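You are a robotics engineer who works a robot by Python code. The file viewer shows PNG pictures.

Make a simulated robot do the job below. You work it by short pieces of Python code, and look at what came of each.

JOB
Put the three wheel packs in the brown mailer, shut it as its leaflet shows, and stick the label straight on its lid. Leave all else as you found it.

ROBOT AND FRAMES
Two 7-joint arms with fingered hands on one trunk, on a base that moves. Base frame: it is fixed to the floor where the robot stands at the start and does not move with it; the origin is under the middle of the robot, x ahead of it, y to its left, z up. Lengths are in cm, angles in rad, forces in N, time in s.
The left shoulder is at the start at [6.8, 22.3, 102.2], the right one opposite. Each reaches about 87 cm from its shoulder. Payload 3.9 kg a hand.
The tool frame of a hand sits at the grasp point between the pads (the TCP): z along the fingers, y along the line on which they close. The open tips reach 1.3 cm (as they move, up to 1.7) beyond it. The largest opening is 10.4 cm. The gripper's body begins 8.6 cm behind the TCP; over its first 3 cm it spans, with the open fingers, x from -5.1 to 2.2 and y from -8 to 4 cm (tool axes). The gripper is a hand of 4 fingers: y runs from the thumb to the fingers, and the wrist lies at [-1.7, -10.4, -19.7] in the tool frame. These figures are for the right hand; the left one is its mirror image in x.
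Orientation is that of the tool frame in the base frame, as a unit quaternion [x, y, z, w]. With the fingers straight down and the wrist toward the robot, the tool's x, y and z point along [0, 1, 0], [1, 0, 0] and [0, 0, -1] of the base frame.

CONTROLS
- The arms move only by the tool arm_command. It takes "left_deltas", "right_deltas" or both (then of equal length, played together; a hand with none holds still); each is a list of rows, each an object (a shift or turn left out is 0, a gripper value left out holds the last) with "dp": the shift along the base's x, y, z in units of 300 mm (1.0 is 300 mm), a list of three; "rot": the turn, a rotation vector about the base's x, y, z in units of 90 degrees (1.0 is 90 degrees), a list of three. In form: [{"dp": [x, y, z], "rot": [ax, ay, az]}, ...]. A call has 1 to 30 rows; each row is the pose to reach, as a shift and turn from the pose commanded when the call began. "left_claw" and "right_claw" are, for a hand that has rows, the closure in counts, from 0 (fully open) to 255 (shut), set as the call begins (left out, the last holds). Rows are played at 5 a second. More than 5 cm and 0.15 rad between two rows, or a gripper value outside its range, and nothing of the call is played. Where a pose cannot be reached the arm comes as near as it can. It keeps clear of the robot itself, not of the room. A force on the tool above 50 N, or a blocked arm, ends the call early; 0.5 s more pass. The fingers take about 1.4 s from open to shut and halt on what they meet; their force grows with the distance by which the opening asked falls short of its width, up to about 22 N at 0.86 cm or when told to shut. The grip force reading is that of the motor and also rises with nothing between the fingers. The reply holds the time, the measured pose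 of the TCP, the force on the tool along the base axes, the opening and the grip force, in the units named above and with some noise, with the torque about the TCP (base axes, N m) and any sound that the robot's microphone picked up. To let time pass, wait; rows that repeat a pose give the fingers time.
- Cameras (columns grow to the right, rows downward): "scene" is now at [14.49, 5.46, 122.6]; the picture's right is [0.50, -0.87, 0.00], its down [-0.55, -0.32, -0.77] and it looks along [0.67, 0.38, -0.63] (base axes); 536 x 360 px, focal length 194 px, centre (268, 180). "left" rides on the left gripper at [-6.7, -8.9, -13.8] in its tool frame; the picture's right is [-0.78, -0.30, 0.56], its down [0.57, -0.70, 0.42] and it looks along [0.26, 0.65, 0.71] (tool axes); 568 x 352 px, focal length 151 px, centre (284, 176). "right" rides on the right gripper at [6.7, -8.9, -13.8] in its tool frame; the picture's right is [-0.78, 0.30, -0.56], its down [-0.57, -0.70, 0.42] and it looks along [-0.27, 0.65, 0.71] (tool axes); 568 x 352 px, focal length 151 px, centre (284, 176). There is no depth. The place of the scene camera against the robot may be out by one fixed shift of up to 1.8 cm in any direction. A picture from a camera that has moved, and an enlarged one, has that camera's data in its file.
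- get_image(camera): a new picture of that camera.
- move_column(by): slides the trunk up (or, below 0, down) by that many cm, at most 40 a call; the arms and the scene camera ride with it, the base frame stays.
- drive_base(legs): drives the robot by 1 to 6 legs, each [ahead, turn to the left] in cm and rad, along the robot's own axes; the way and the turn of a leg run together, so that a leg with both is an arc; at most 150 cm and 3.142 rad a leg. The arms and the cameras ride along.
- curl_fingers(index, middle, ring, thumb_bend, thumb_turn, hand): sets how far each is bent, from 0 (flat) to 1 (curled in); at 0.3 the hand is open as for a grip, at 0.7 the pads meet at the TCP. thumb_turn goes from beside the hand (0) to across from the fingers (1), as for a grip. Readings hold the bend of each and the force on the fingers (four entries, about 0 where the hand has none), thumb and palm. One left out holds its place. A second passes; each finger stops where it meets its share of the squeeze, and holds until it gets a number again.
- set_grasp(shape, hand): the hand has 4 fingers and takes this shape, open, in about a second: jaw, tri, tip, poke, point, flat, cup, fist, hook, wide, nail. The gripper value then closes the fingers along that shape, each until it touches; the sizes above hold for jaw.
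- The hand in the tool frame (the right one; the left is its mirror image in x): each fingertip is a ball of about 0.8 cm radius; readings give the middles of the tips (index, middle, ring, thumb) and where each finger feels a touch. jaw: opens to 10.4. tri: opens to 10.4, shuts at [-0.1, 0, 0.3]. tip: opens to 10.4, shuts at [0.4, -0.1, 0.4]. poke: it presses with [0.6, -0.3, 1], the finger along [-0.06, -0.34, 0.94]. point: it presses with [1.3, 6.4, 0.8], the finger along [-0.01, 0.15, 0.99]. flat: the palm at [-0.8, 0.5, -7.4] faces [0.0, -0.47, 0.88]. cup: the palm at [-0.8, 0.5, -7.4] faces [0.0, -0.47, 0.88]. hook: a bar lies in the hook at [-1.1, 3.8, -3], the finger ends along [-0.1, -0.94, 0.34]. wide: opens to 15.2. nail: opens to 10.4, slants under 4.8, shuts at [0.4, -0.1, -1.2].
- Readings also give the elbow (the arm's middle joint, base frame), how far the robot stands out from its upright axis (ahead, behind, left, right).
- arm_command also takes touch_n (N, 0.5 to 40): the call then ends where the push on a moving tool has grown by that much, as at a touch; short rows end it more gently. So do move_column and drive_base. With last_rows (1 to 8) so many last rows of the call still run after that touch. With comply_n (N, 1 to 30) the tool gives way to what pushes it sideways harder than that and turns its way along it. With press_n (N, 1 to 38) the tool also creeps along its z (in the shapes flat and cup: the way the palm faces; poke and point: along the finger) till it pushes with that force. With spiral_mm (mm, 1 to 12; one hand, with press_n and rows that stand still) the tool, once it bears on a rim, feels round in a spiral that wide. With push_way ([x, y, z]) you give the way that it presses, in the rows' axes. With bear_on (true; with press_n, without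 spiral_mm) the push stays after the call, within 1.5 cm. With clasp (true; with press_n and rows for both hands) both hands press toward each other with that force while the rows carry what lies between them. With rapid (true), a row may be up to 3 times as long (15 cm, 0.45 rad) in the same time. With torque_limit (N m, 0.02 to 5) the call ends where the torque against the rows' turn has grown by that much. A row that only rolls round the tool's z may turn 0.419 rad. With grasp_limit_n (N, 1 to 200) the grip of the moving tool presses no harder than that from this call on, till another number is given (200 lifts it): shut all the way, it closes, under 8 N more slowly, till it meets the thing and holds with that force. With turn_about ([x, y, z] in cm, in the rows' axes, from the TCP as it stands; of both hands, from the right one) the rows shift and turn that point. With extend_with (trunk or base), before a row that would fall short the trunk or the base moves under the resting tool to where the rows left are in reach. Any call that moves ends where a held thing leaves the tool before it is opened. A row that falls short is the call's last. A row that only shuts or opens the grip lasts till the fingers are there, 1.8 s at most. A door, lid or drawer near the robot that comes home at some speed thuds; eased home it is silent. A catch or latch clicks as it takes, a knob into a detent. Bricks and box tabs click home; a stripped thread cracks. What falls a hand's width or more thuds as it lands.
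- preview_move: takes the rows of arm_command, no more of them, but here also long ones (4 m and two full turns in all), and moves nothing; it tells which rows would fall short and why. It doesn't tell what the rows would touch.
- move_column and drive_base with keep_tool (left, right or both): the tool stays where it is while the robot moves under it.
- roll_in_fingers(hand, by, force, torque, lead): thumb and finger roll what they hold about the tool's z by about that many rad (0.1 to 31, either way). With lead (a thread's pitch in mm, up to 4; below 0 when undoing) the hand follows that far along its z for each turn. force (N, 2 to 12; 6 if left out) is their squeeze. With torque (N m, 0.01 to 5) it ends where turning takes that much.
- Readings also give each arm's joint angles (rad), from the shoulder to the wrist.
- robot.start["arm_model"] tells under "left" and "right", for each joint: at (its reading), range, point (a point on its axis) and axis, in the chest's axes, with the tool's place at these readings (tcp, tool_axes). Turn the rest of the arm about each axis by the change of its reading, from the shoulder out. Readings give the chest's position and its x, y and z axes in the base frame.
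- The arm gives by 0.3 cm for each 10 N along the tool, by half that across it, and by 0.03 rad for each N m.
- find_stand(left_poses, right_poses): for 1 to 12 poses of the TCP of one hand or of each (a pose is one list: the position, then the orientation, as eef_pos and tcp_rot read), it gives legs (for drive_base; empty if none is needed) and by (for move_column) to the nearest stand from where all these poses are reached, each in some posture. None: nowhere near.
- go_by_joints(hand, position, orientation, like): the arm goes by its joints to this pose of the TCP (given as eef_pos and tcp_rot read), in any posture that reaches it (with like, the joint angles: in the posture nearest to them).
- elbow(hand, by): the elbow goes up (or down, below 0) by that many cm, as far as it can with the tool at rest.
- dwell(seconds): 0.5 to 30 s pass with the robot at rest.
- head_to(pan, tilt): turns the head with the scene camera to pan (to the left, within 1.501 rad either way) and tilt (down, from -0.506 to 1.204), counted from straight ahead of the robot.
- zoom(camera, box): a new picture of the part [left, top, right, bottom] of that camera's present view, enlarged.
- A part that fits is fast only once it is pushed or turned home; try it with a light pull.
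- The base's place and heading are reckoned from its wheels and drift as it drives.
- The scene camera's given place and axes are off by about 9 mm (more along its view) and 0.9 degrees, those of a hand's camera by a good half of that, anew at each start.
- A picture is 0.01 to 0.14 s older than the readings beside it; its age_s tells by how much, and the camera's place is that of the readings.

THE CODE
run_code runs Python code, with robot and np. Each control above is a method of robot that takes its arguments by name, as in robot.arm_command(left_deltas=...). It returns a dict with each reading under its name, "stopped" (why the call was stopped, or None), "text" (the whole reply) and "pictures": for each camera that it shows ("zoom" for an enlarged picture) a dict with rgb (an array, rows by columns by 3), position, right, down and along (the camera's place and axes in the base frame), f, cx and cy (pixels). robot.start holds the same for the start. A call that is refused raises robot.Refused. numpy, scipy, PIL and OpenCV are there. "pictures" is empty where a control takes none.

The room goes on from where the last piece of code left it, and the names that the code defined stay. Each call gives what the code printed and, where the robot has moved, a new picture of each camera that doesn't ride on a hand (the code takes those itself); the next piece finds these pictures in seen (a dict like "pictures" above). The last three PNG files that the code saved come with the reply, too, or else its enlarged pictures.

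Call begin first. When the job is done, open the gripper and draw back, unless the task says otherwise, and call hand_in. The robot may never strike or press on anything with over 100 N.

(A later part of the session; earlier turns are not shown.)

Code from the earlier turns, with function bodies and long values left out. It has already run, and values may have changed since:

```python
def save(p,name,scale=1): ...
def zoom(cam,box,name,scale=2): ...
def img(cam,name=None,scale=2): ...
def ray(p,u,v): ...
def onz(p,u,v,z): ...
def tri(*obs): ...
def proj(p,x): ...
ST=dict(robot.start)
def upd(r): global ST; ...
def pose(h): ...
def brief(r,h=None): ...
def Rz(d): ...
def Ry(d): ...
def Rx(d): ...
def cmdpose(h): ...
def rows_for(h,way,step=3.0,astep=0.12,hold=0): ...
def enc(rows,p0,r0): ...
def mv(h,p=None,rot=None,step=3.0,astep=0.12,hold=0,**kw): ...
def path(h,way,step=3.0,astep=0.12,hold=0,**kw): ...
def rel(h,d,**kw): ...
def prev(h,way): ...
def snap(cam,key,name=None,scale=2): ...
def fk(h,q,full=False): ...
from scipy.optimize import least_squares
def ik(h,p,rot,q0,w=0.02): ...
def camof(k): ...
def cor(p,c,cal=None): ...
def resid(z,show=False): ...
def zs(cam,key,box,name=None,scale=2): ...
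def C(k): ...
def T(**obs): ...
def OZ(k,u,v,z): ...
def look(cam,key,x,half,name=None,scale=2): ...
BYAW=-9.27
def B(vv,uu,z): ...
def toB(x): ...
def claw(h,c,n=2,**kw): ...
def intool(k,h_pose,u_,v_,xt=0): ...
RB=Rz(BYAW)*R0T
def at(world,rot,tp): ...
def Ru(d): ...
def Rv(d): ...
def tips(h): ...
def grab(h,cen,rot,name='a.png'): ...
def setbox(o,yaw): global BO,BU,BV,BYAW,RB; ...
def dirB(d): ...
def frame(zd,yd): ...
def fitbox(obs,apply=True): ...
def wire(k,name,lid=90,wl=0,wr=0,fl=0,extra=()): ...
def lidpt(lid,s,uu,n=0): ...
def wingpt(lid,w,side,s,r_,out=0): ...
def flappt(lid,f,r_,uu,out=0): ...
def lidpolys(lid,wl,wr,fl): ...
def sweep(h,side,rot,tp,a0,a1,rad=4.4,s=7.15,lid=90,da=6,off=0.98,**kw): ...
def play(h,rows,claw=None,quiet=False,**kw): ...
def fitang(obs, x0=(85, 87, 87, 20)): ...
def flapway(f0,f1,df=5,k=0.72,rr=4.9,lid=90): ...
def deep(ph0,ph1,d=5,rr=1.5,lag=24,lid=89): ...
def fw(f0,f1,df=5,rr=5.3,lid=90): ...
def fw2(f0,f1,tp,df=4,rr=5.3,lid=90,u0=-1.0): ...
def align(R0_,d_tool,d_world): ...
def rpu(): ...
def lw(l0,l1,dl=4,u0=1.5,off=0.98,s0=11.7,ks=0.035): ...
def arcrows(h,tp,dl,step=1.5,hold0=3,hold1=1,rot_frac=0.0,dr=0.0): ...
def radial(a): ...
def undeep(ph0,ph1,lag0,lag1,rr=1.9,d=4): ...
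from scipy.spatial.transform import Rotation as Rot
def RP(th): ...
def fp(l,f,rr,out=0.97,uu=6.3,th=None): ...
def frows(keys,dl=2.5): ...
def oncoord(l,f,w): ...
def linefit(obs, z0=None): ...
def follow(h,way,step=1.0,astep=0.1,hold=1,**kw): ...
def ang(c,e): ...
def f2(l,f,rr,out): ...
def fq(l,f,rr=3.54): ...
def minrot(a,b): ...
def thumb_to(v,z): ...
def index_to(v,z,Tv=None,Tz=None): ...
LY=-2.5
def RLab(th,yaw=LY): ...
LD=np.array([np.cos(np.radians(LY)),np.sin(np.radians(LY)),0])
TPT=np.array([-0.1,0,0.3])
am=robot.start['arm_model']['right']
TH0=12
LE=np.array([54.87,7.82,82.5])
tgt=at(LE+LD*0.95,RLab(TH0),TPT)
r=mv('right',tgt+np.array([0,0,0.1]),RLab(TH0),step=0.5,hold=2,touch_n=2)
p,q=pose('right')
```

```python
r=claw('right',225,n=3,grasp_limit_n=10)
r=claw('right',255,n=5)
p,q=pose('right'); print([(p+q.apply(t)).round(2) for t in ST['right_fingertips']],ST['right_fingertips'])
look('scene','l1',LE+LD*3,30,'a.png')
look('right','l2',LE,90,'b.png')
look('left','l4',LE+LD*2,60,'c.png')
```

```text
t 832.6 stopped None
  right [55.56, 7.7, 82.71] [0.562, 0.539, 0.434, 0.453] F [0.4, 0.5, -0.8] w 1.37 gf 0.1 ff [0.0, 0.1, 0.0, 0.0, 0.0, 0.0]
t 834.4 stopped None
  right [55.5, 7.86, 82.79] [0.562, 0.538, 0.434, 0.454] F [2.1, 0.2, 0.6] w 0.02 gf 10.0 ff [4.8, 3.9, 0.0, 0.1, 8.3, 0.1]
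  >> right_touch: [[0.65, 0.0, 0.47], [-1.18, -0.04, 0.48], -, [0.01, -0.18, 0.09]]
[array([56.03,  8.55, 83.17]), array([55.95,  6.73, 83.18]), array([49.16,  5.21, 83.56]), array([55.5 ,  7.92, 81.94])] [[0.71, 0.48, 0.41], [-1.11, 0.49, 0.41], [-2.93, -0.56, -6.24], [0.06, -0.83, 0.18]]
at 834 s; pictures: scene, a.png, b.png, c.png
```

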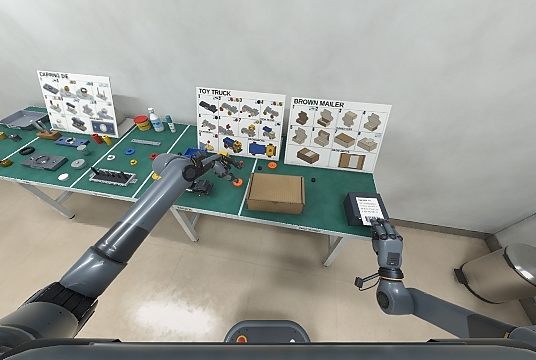

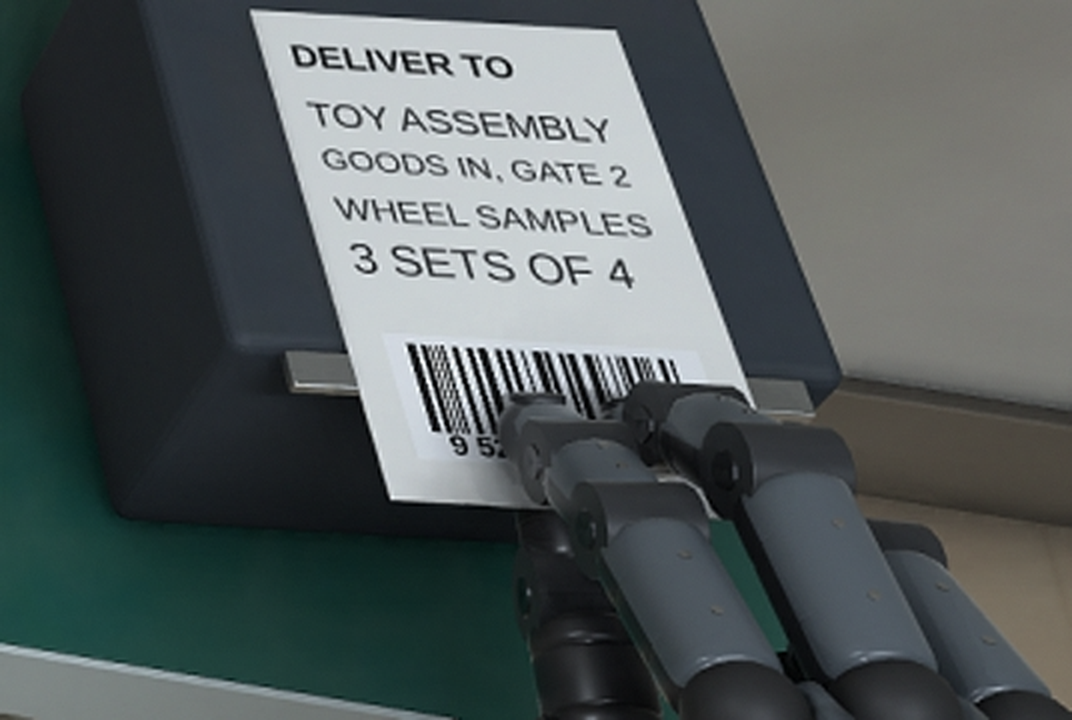

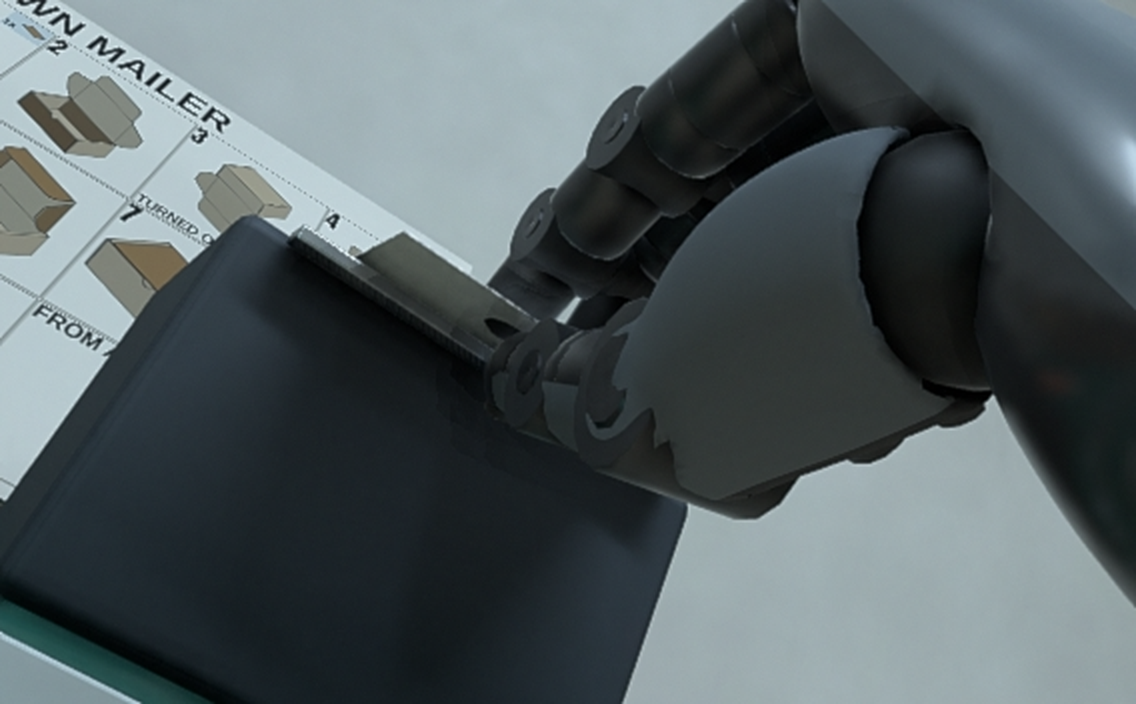

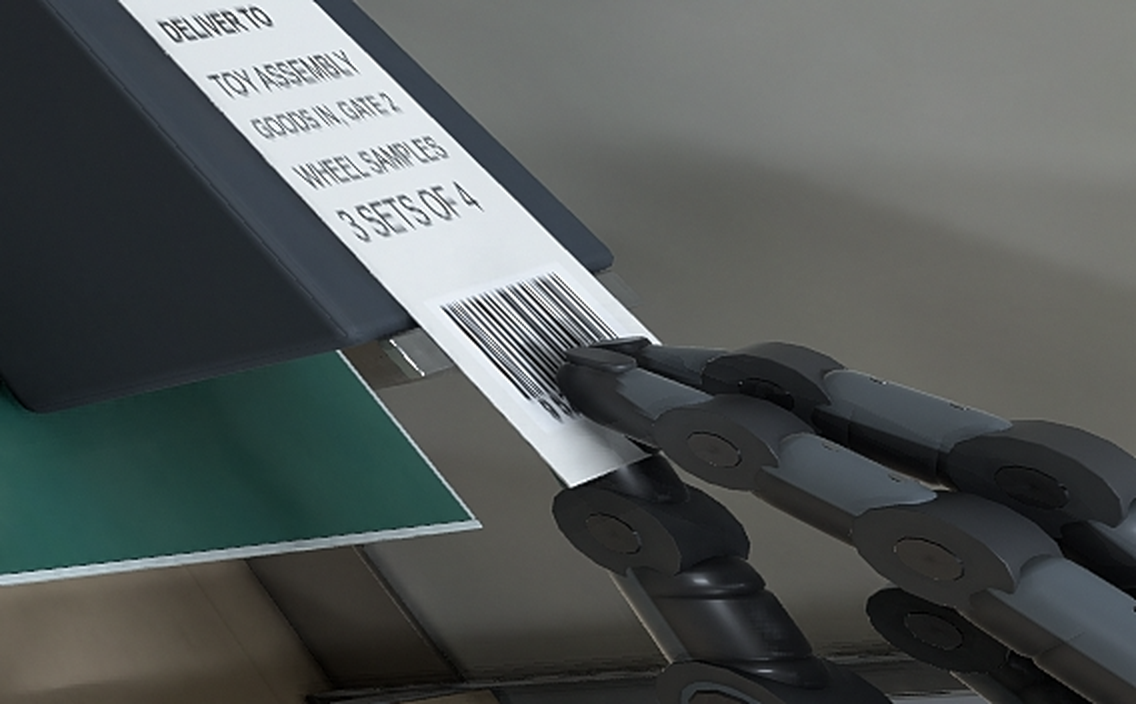

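```python
p,q=pose('right'); TPL=np.array([-0.1,-0.15,0.3]); P0=p+q.apply(TPL); print(P0)
def peel(l,a,th):
    a=np.radians(a); return (at(P0+LD*l*(1-np.cos(a))+np.array([0,0,l*np.sin(a)]),RLab(th),TPL),RLab(th))
way=[peel(2.5,a,12+a*0.3) for a in (6,12,18,24,30)]+[peel(l,30,21+(l-2.5)*1.5) for l in (3,3.5,4,4.5,5)]
r=path('right',way,step=1,hold=1,touch_n=4)
print(ST['right_joint angles'])
look('scene','l1',LE+LD*4+[0,0,1],30,'a.png')
look('right','l2',LE+LD*3+[0,0,2],90,'b.png')
look('left','l4',LE+LD*4+[0,0,2],70,'c.png')
```

```text
[55.757  7.748 82.58 ]
t 836.9 stopped None
  right [56.19, 7.88, 85.16] [0.608, 0.583, 0.372, 0.391] F [0.1, -0.3, 0.5] w 0.02 gf 10.0 ff [4.7, 3.8, 0.0, 0.0, 8.4, 0.1]
  >> right_touch: [[0.66, 0.0, 0.5], [-1.12, -0.01, 0.48], -, [-0.04, -0.25, 0.09]]
[-0.098, 1.204, -0.972, 1.56, -1.655, -1.276, 2.817]
at 837 s; pictures: scene, a.png, b.png, c.png
```

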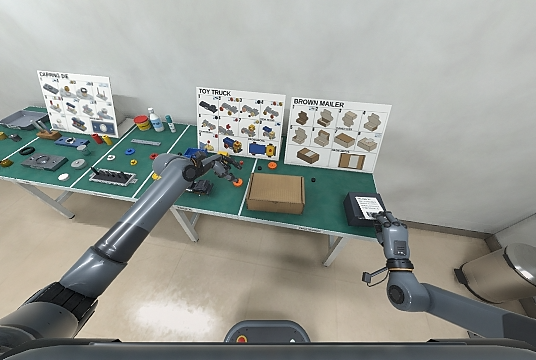

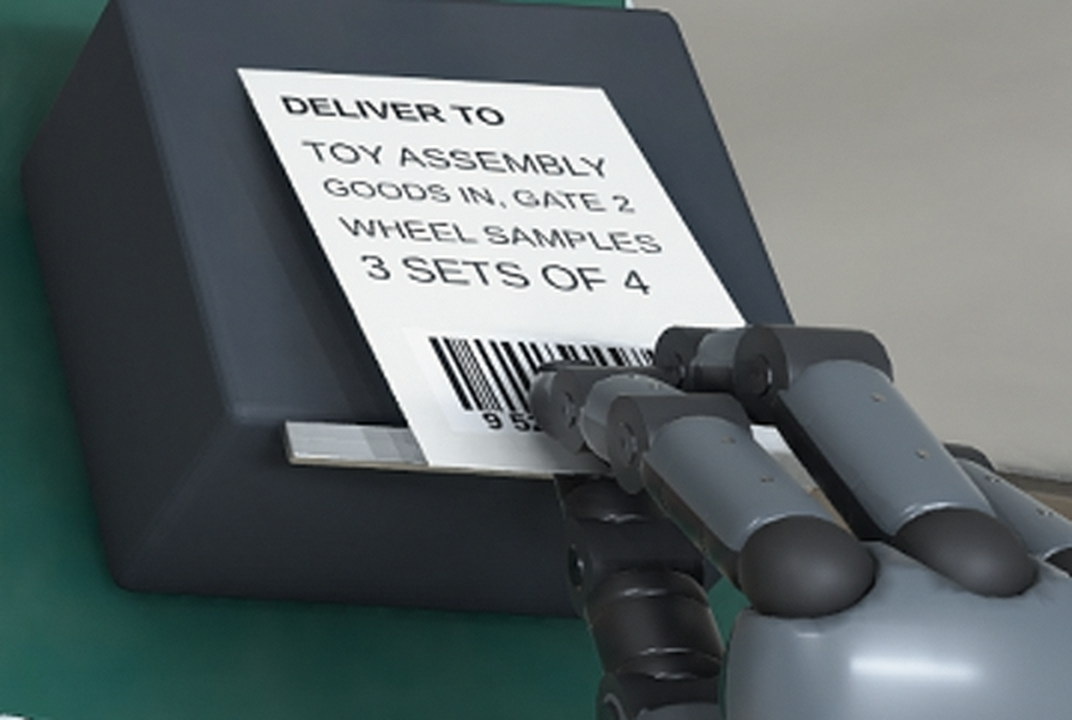

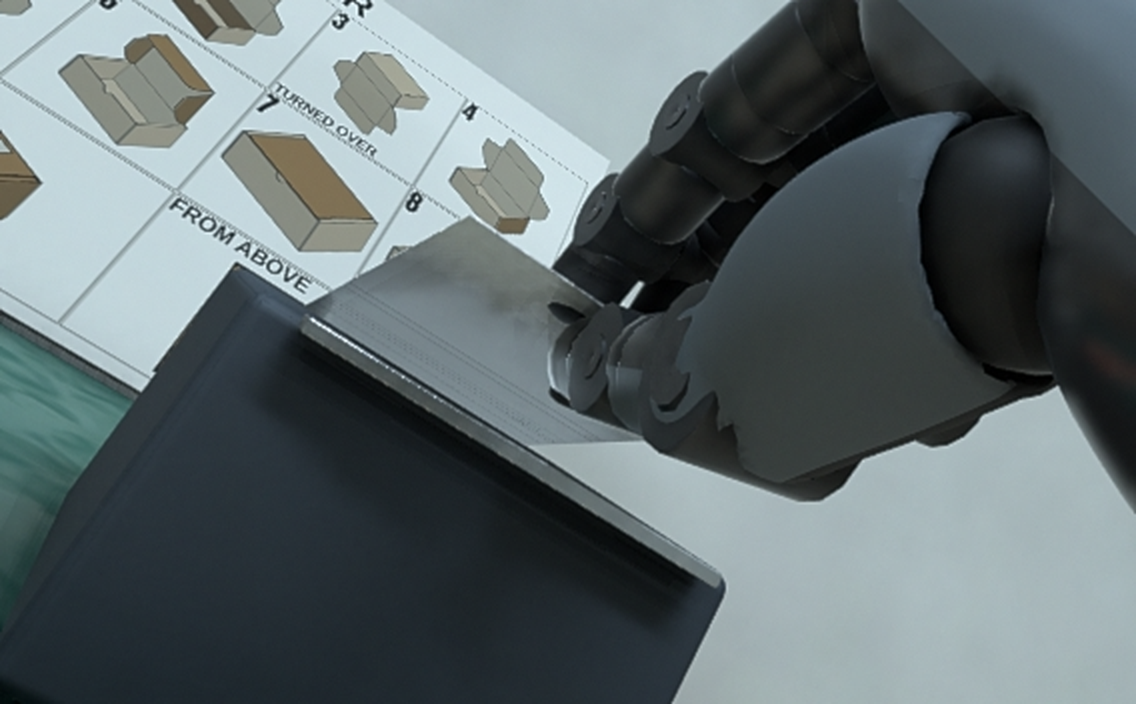

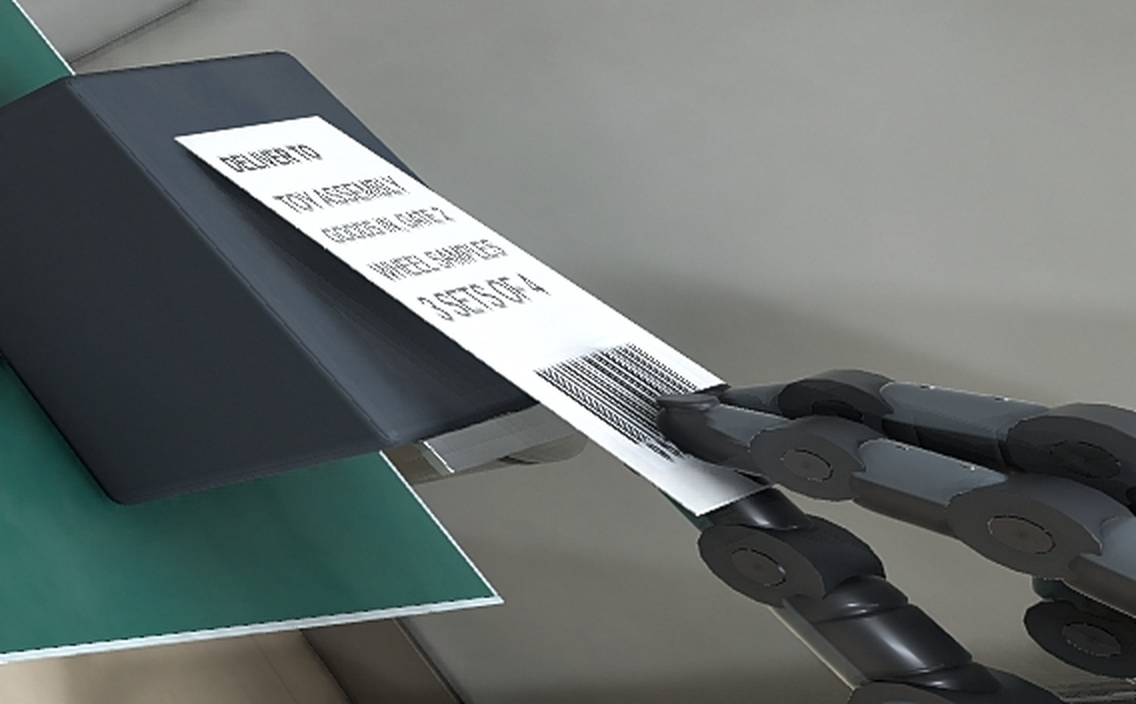

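```python
p,q=pose('right')
r=path('right',[(p+np.array([0,0,x]),q) for x in (0.5,1,1.5,2,3,4,5,6)],step=1,hold=2,touch_n=4)
p,q=pose('right'); Pc=p+q.apply(TPL)+LD*4
look('scene','l1',Pc,30,'a.png')
look('right','l2',Pc,90,'b.png')
look('left','l4',Pc,70,'c.png')
```

```text
t 839.9 stopped None
  right [56.14, 7.82, 91.25] [0.608, 0.582, 0.372, 0.391] F [-0.2, -0.3, -1.0] w 0.02 gf 10.2 ff [5.1, 3.4, 0.1, 0.1, 8.6, 0.0]
  >> right_touch: [[0.69, 0.03, 0.28], [-1.2, -0.07, 0.26], -, [-0.04, -0.07, 0.31]]
at 840 s; pictures: scene, a.png, b.png, c.png
```

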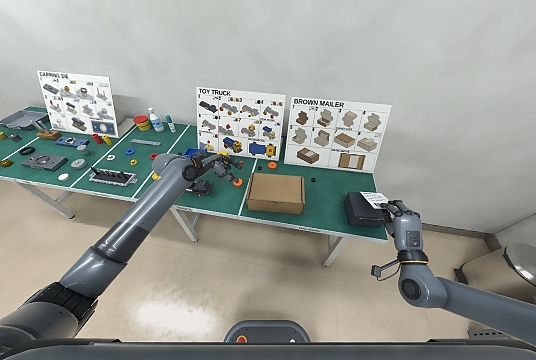

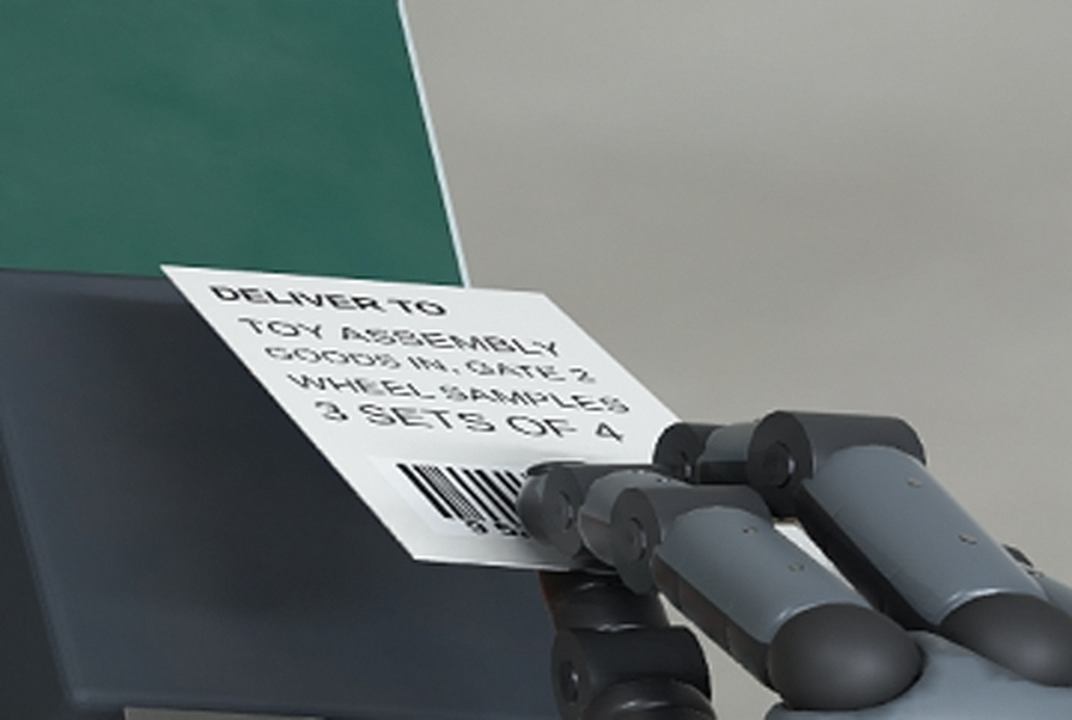

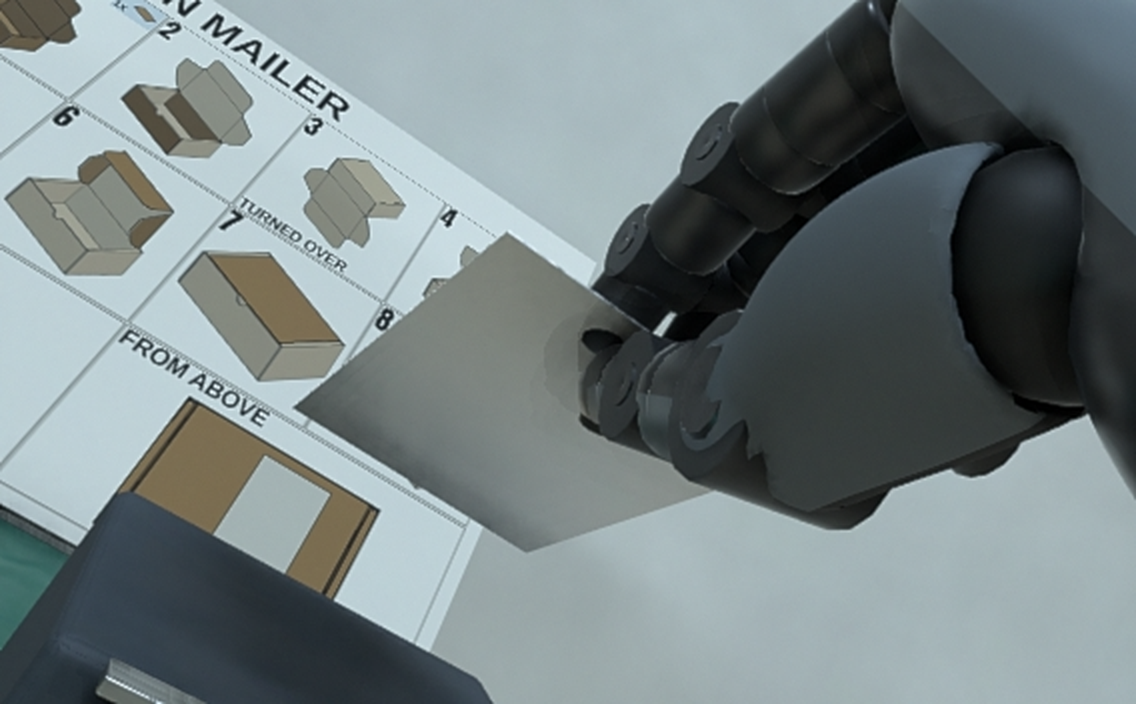

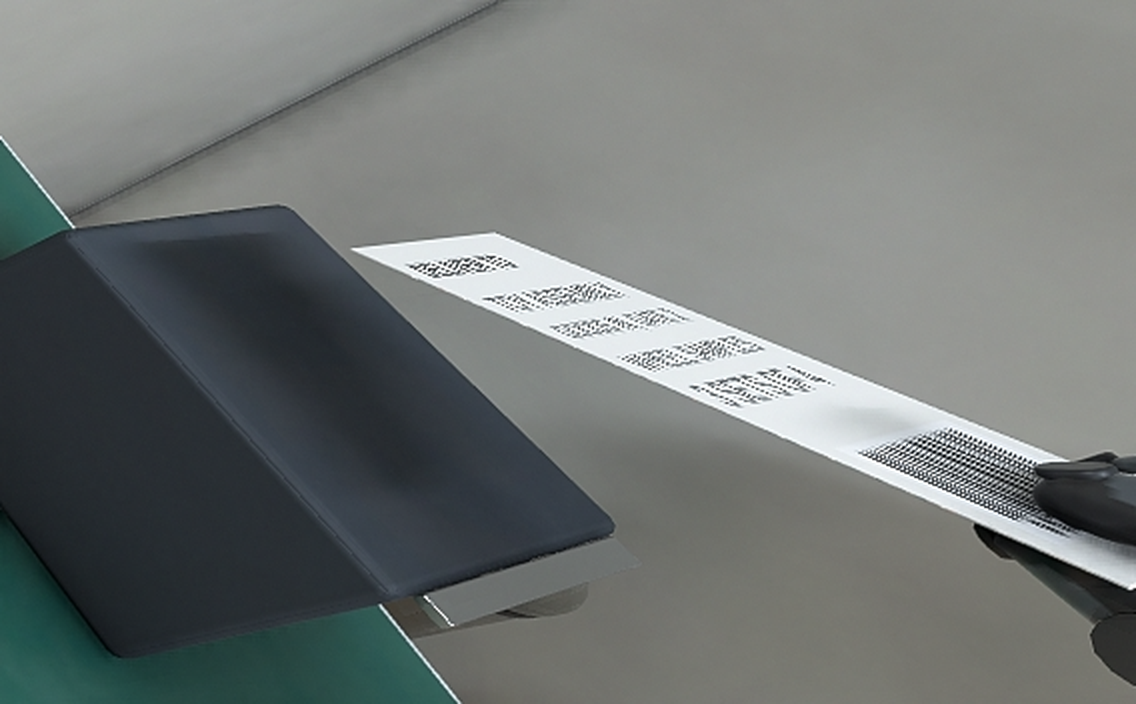

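```python
LW,LLn=7.6,11.4
LCN={'TL':(LLn/2,LW/2,0),'TR':(LLn/2,-LW/2,0),'BL':(-LLn/2,LW/2,0),'BR':(-LLn/2,-LW/2,0)}
def fitlabel(obs,c0,R0):
    def f(x):
        R_=Rot.from_rotvec(x[3:])*R0; out=[]
        for k,n,(u_,v_) in obs:
            o,d=ray(C(k),u_/2,v_/2); out+=list(np.cross(x[:3]+R_.apply(LCN[n])-o,d))
        return np.array(out)
    s=least_squares(f,np.r_[c0,0,0,0]); R_=Rot.from_rotvec(s.x[3:])*R0
    print('centre',s.x[:3].round(2),'yaw,pitch,roll',R_.as_euler('ZYX',degrees=True).round(2),'res',np.linalg.norm(s.fun.reshape(-1,3),axis=1).round(2))
    return s.x[:3],R_
obs=[('l1','TL',(160,265)),('l1','TR',(545,293)),('l1','BL',(415,560)),('l2','BL',(509,231)),('l2','TL',(296,406)),('l2','TR',(527,552)),('l4','TL',(351,248)),('l4','TR',(496,233)),('l4','BL',(1132,590))]
c,RLb=fitlabel(obs,Pc,Rot.from_euler('ZYX',[LY,25,0],degrees=True))
c2,RLb2=fitlabel(obs[:6],Pc,Rot.from_euler('ZYX',[LY,25,0],degrees=True))
p,q=pose('right')
LinT=(q.inv().apply(c-p),q.inv()*RLb)
for n in LCN: print(n,q.inv().apply(c+RLb.apply(LCN[n])-p).round(2))
print('hand pitch',np.degrees(np.arcsin(-q.apply([0,0,1])[2])))
```

```text
centre [60.73  7.55 88.97] yaw,pitch,roll [-2.77 26.24  1.  ] res [0.08 0.06 0.07 0.13 0.14 0.08 0.09 0.05 0.07]
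centre [60.61  7.59 89.04] yaw,pitch,roll [-2.75 26.18  1.17] res [0.08 0.06 0.06 0.06 0.11 0.03]
TL [ 3.73 -0.23 10.83]
TR [-3.87 -0.39 10.82]
BL [ 3.75  0.09 -0.56]
BR [-3.85 -0.07 -0.58]
hand pitch 24.66221154806142
at 840 s; pictures: none, as the robot has not moved
```

```python
setbox(np.array([63.75,41.6]),-4.6)
def labpose(vfar,uc,zfar,pitch,dyaw=0,roll=0):
    # far-edge middle at (vfar,uc,zfar) in the box frame
    Rl=Rot.from_euler('ZYX',[BYAW+dyaw,pitch,roll],degrees=True)
    cl=B(vfar,uc,zfar)-Rl.apply([LLn/2,0,0])
    q=Rl*LinT[1].inv(); return cl-q.apply(LinT[0]),q
w1=labpose(12.3,-2,87.0,15)
p,q=pose('right')
way=[(p+np.array([1,4,3]),q),(np.array([62,25,93.5]),w1[1]),(w1[0]+np.array([0,-3,2]),w1[1]),w1]
prev('right',way+[labpose(12.3,-2,82.5,12)])
r=path('right',way,step=2,astep=0.06,hold=2)
print(ST['right_joint angles'])
pl,ql=pose('left')
r=mv('left',pl+np.array([0,2,7]),ql,step=2.5)
r=upd(robot.set_grasp(shape='poke',hand='left'))
RL=Ru(-5)*Rz(-50)*RB
r=upd(robot.dwell(seconds=1.5)); tl=np.array(ST['left_fingertips'][0]); print(tl,ST['left_fingertips'])
prev('left',[(at(B(11.3,6,96),RL,tl),RL),(at(B(11.3,-2,92),RL,tl),RL),(at(B(11.3,-2,83.3),RL,tl),RL),(at(B(2,-5,83.3),RL,tl),RL)])
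look('scene','l1',B(6,0,84),40,'a.png')
look('right','l2',B(5,0,84),170,'b.png')
```

```text
every row is in reach
right fingertips at the last pose, as now bent (base frame): [[66.0, 40.2, 85.2], [65.8, 38.4, 85.2], [58.9, 37.0, 85.6], [65.5, 39.5, 84.1]]
t 844.5 stopped None
  right [65.4, 39.52, 89.75] [0.57, 0.54, 0.415, 0.459] F [0.4, 0.0, -0.2] w 0.02 gf 10.0 ff [5.2, 3.7, 0.0, 0.1, 8.9, 0.1]
  >> right_touch: [[0.74, -0.02, 0.31], [-1.11, -0.16, 0.27], -, [0.02, -0.14, 0.34]]
[0.264, 0.401, -1.068, 1.297, -1.742, -1.306, 2.225]
t 845.6 stopped None
  left [69.39, 58.05, 97.34] [0.617, 0.673, -0.319, 0.253] F [0.4, -0.2, 1.1] w 4.6 gf 0.0 ff [0.0, 0.0, 0.0, 0.0, 0.0, 0.0]
  >> right_touch: [[0.73, -0.09, 0.36], [-1.15, -0.12, 0.25], -, [-0.01, -0.1, 0.21]]
[-0.73 -0.04  0.38] [[-0.73, -0.04, 0.38], [1.06, -0.35, -4.52], [2.99, -0.69, -5.37], [-0.68, -0.38, -4.02]]
every row is in reach
left fingertips at the last pose, as now bent (base frame): [[65.4, 36.1, 83.4], [66.3, 37.5, 88.3], [67.6, 38.9, 89.3], [64.9, 36.5, 87.6]]
at 849 s; pictures: scene, a.png, b.png
```

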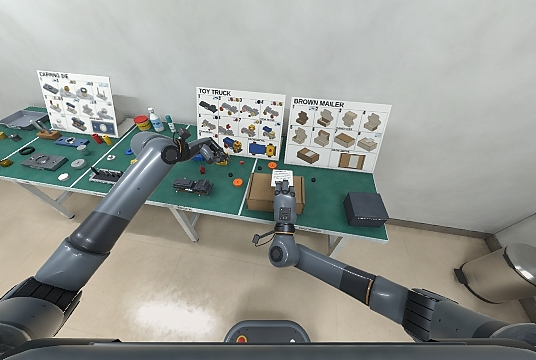

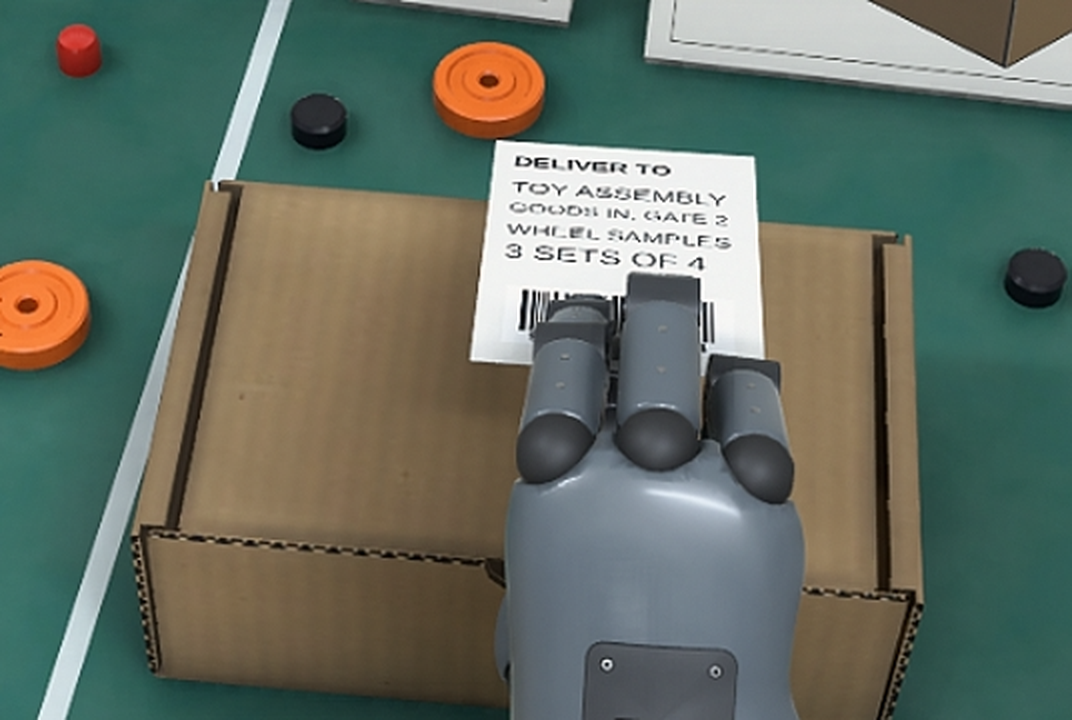

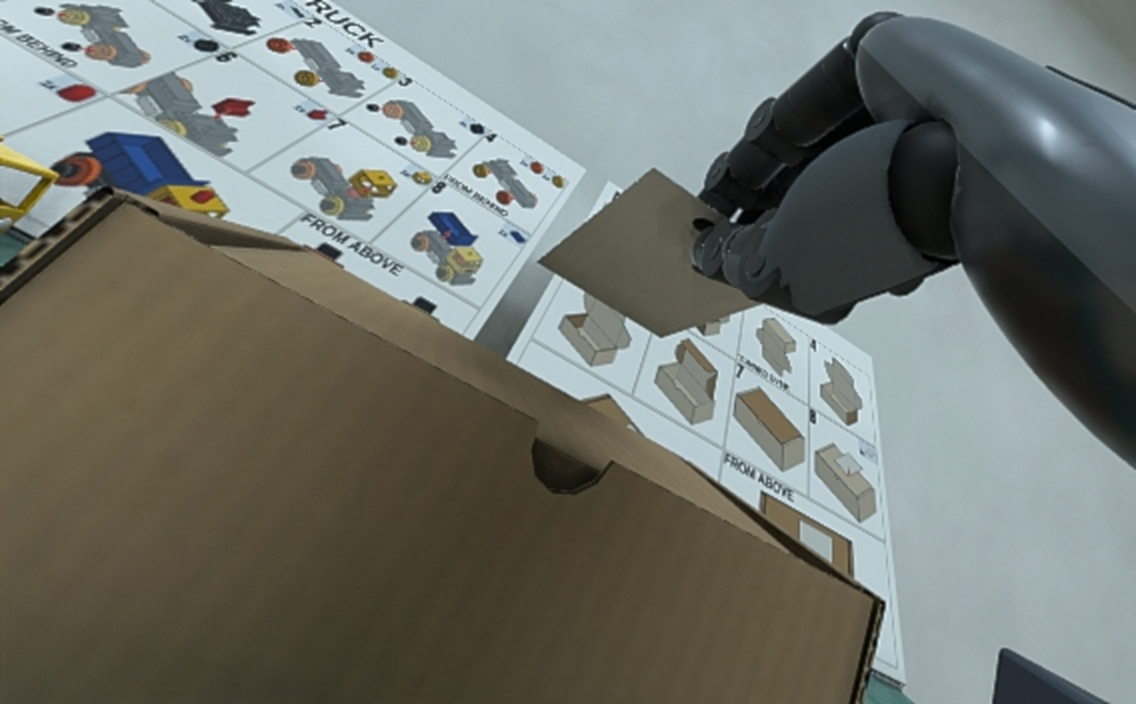

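```python
r=path('left',[(at(B(10,12,97),RL,tl),RL),(at(B(11.3,5,93),RL,tl),RL)],step=2.5,hold=2)
print(ST['left_joint angles'])
look('left','l4',B(6.6,0,84),150,'c.png')
look('scene','l1',B(6,0,84),40,'a.png')
look('right','l2',B(5,0,84),170,'b.png')
```

```text
t 852.4 stopped None
  left [76.13, 45.67, 93.49] [0.952, 0.302, 0.039, 0.016] F [1.0, 0.0, -0.6] w 0.01 gf 0.0 ff [0.0, 0.0, 0.0, 0.0, 0.0, 0.0]
  >> right_touch: [[0.7, -0.04, 0.35], [-1.1, -0.05, 0.22], -, [-0.01, -0.07, 0.3]]
[0.833, 0.51, -0.766, 1.491, 0.972, -1.038, -0.15]
at 852 s; pictures: scene, c.png, a.png, b.png
```

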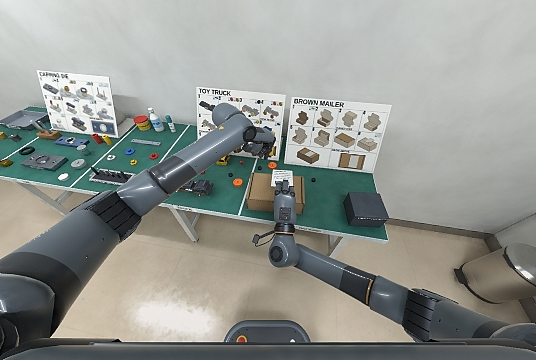

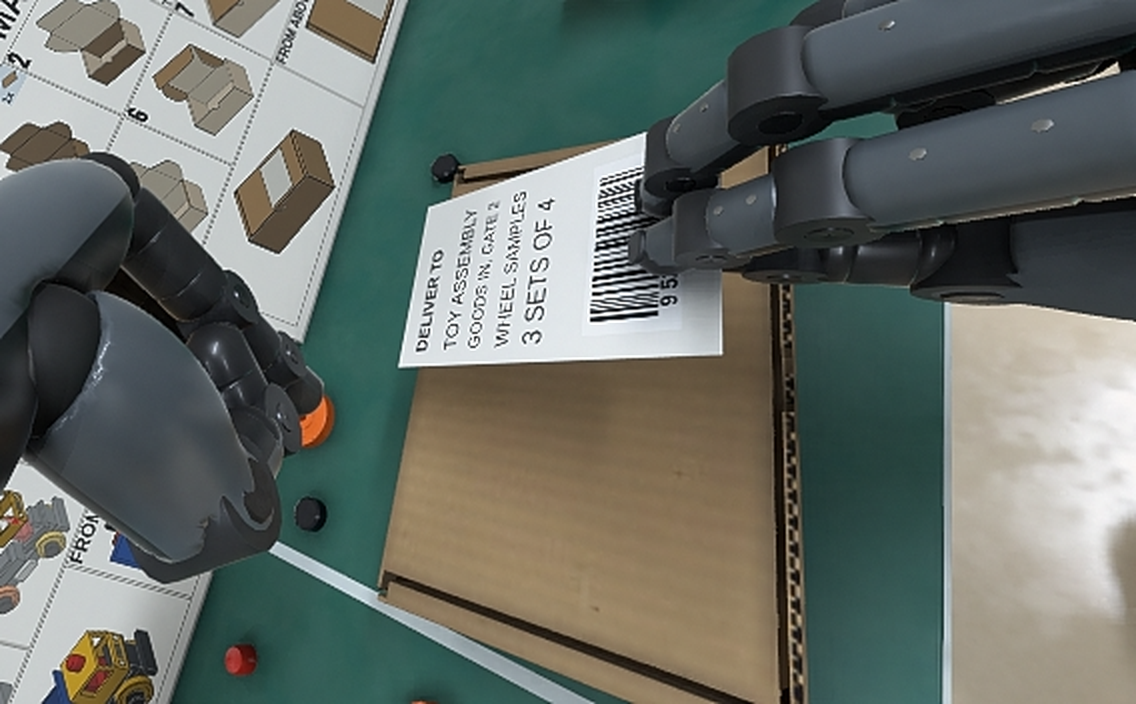

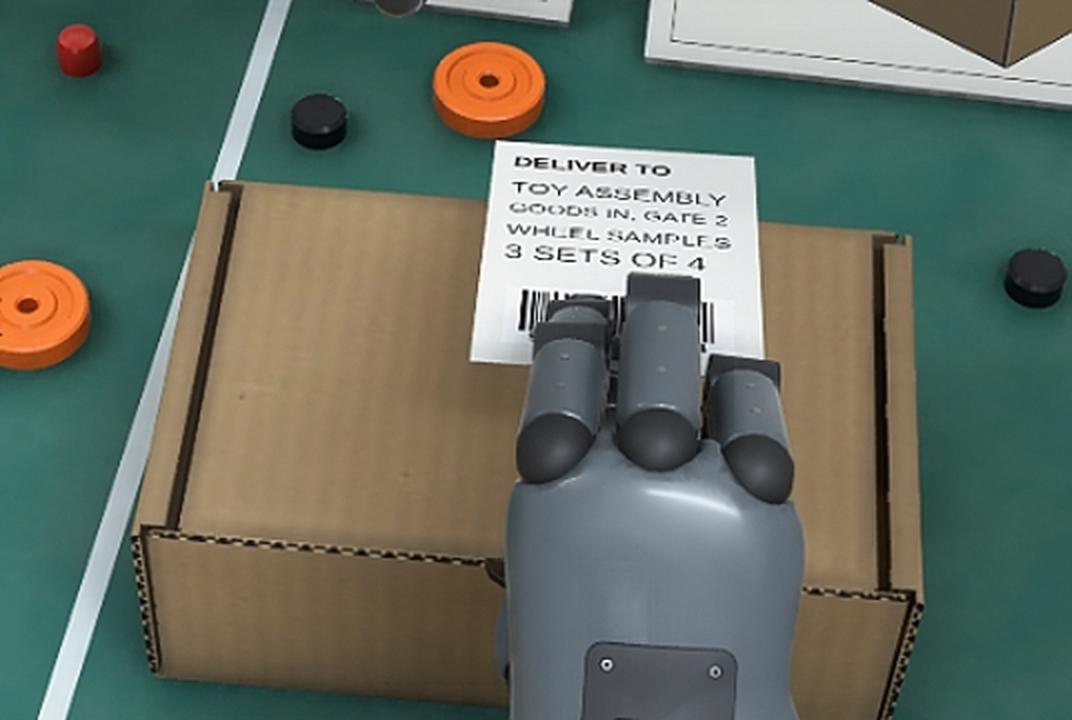

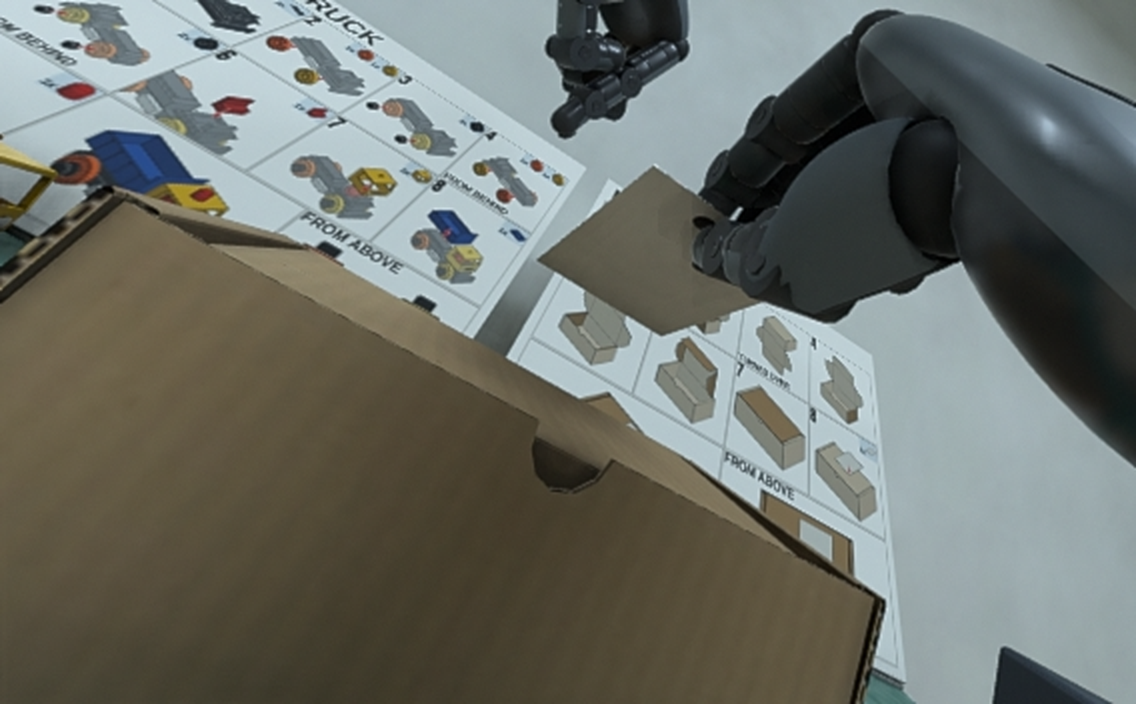

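```python
fitbox([('l1','FLt',(132,536)),('l1','FRt',(924,604)),('l1','BLt',(206,181)),('l1','BRt',(911,235)),('l1','FLb',(155,674))],apply=False)
fitbox([('l4','BLt',(378,598)),('l4','BRt',(459,166)),('l2','FLt',(108,187)),('l2','FRt',(886,601))],apply=False)
fitbox([('l1','FLt',(132,536)),('l1','FRt',(924,604)),('l1','BLt',(206,181)),('l1','BRt',(911,235)),('l1','FLb',(155,674)),('l4','BLt',(378,598)),('l4','BRt',(459,166)),('l2','FLt',(108,187)),('l2','FRt',(886,601))])
p,q=pose('right')
obs=[('l1','TL',(497,140)),('l1','TR',(754,157)),('l1','BL',(470,361)),('l4','TL',(398,366)),('l4','TR',(429,207)),('l4','BL',(722,354)),('l2','TL',(538,260)),('l2','TR',(662,335)),('l2','BL',(654,166))]
c,RLb=fitlabel(obs,p+q.apply(LinT[0]),q*LinT[1])
print('pred',p+q.apply(LinT[0]),(q*LinT[1]).as_euler('ZYX',degrees=True))
for n in LCN: print(n,toB(c+RLb.apply(LCN[n])).round(2))
for k,px,z_ in[('l4',(385,571),82.55),('l4',(420,368),82.55),('l4',(456,182),82.55),('l1',(240,182),82.55),('l1',(874,232),82.55),('l4',(779,690),82.2),('l4',(771,300),82.2),('l4',(797,690),82.55),('l4',(788,300),82.55),('l1',(180,530),82.55),('l1',(880,596),82.55)]:
    print(k,px,toB(OZ(k,*px,z_)).round(2))
```

```text
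box [63.73 41.56 -4.51] res [0.16 0.18 0.13 0.15 0.08]
box [63.87 41.61 -4.78] res [0.08 0.17 0.16 0.21]
box [63.78 41.57 -4.53] res [0.2  0.22 0.1  0.11 0.03 0.19 0.2  0.15 0.15]
centre [70.29 39.09 88.33] yaw,pitch,roll [-4.1  15.91 -0.38] res [0.07 0.07 0.1  0.04 0.07 0.14 0.06 0.08 0.05]
pred [70.321 39.116 88.397] [-4.435 15.212 -0.137]
TL [12.13  1.88 86.74]
TR [12.2  -5.72 86.79]
BL [ 1.17  1.8  89.86]
BR [ 1.24 -5.8  89.91]
l4 (385, 571) [13.39  9.77 82.55]
l4 (420, 368) [13.54  0.7  82.55]
l4 (456, 182) [13.5  -9.85 82.55]
l1 (240, 182) [13.43  9.9  82.55]
l1 (874, 232) [13.4  -9.8  82.55]
l4 (779, 690) [ 0.62  9.22 82.2 ]
l4 (771, 300) [ 0.59 -2.91 82.2 ]
l4 (797, 690) [ 0.22  9.05 82.55]
l4 (788, 300) [ 0.13 -2.76 82.55]
l1 (180, 530) [ 0.11  9.62 82.55]
l1 (880, 596) [-0.08 -9.77 82.55]
at 852 s; pictures: none, as the robot has not moved
```

```python
LinT=(q.inv().apply(c-p),q.inv()*RLb)
w=labpose(12.6,-2.0,83.0,12.5)
r=path('right',[labpose(12.6,-2.0,85,13.5),w],step=0.6,astep=0.03,hold=2,touch_n=2)
p,q=pose('right'); print(p-w[0],(q*w[1].inv()).as_rotvec(degrees=True),tips('right'))
look('left','l4',B(6.6,-1,83),110,'c.png')
look('scene','l1',B(6,0,83),36,'a.png')
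```

```text
t 854.7 stopped None
  right [65.76, 39.47, 85.56] [0.561, 0.524, 0.43, 0.475] F [0.1, 0.8, 0.3] w 0.02 gf 9.8 ff [5.2, 3.8, 0.1, 0.1, 8.9, 0.0]
  >> right_touch: [[0.68, -0.03, 0.35], [-1.03, -0.07, 0.34], -, [-0.05, -0.1, 0.24]]
[ 0.094 -0.053  0.197] [ 0.047  0.071 -0.05 ] [[ 2.63 -1.22 85.95]
 [ 2.63 -3.04 85.99]
 [-4.25 -4.94 86.42]
 [ 2.21 -2.03 84.77]]
at 855 s; pictures: scene, c.png, a.png
```

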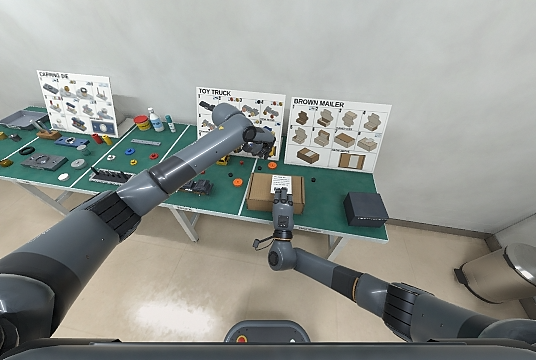

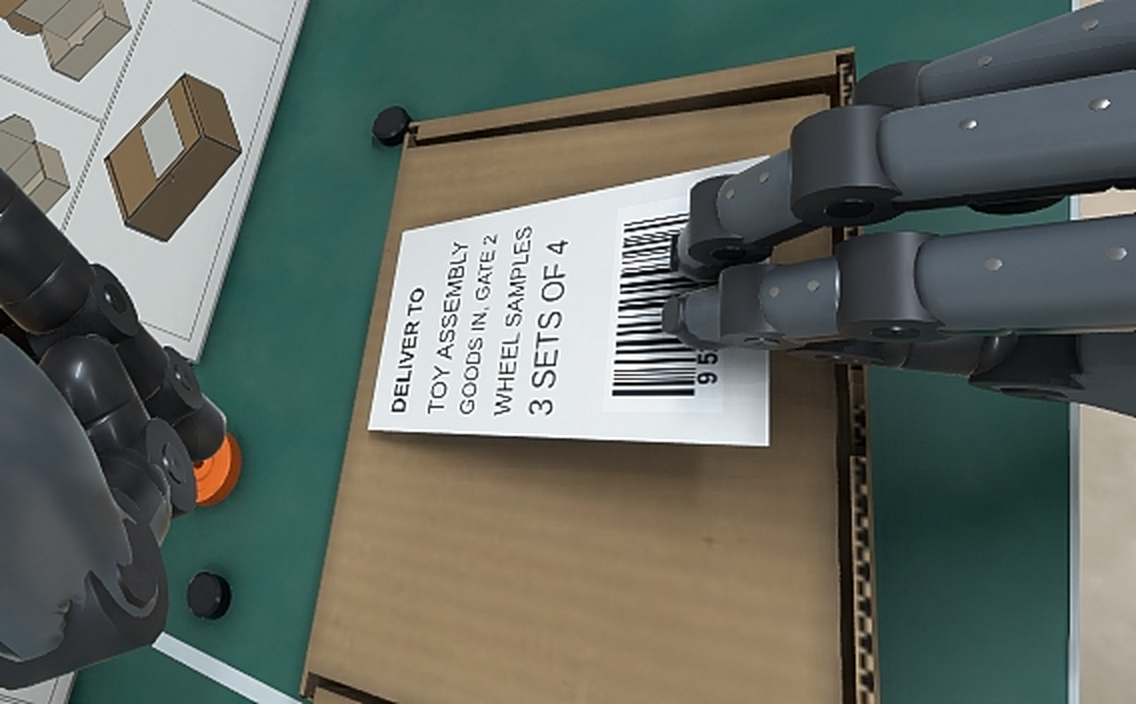

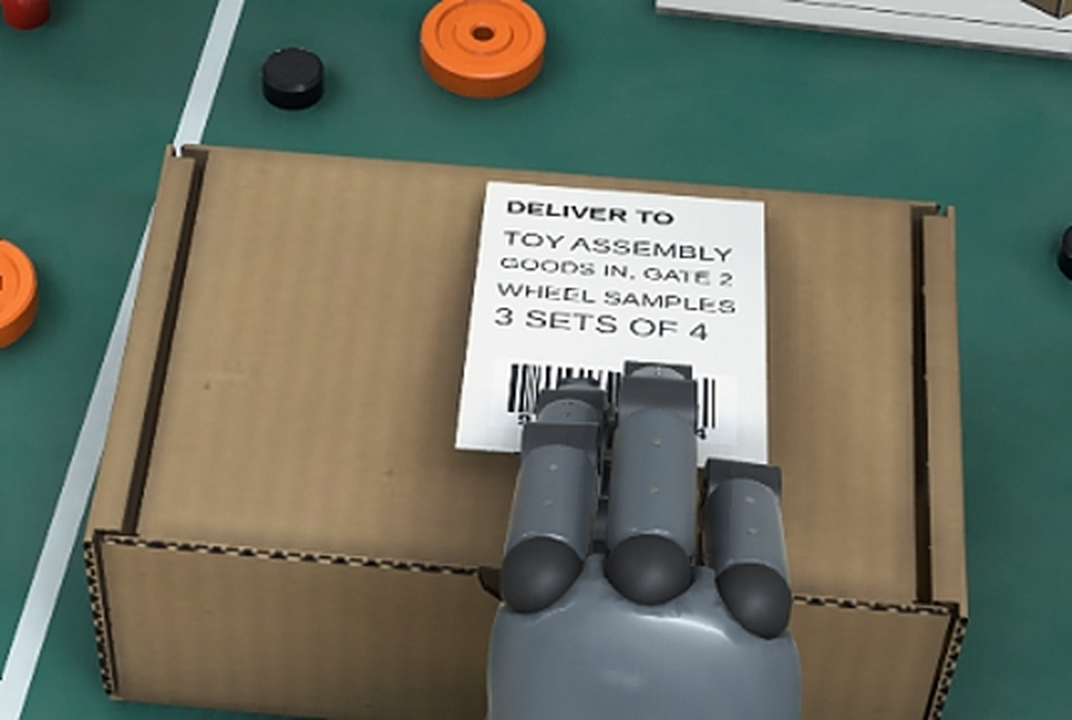

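```python
p,q=pose('right')
obs=[('l1','TL',(487,181)),('l1','TR',(765,201)),('l1','BL',(455,448)),('l4','TL',(368,430)),('l4','TR',(403,232)),('l4','BL',(769,446))]
c,RLb=fitlabel(obs,p+q.apply(LinT[0]),q*LinT[1])
for n in LCN: print(n,toB(c+RLb.apply(LCN[n])).round(2))
r=mv('right',p+np.array([0,0,-1.0]),q,step=0.15,hold=2,touch_n=1.5)
print(tips('right'),ST['right_touch'])
look('left','l4',B(6.6,-1,83),110,'c.png')
look('scene','l1',B(6,0,83),36,'a.png')
look('right','l2',B(2,-2,83),100,'b.png')
```

```text
centre [70.84 39.06 83.99] yaw,pitch,roll [-4.34 12.42 -0.25] res [0.04 0.02 0.02 0.01 0.02 0.03]
TL [12.78  1.88 82.75]
TR [12.82 -5.72 82.78]
BL [ 1.65  1.84 85.2 ]
BR [ 1.68 -5.76 85.23]
t 856.7 stopped stopped in row 7 (right hand): the force on the tool changed by as much as was asked; the commanded pose now lies on the row's line, as far along as the tool got
  right [65.86, 39.43, 84.76] [0.561, 0.525, 0.43, 0.475] F [-0.2, 1.1, 1.2] w 0.02 gf 9.7 ff [5.3, 4.0, 0.0, 0.0, 10.3, 0.0]
  >> right_touch: [[0.7, 0.01, 0.29], [-1.12, 0.03, 0.32], -, [-0.05, -0.07, 0.15]]
  >> stopped in row 7 (right hand): the force on the tool changed by as much as was asked; the commanded pose now lies on the row's line, as far along as the tool got
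[[ 2.73 -1.25 85.15]
 [ 2.73 -3.07 85.19]
 [-4.14 -4.98 85.63]
 [ 2.31 -2.06 83.97]] [[0.7, 0.01, 0.29], [-1.12, 0.03, 0.32], None, [-0.05, -0.07, 0.15]]
at 857 s; pictures: scene, c.png, a.png, b.png
```

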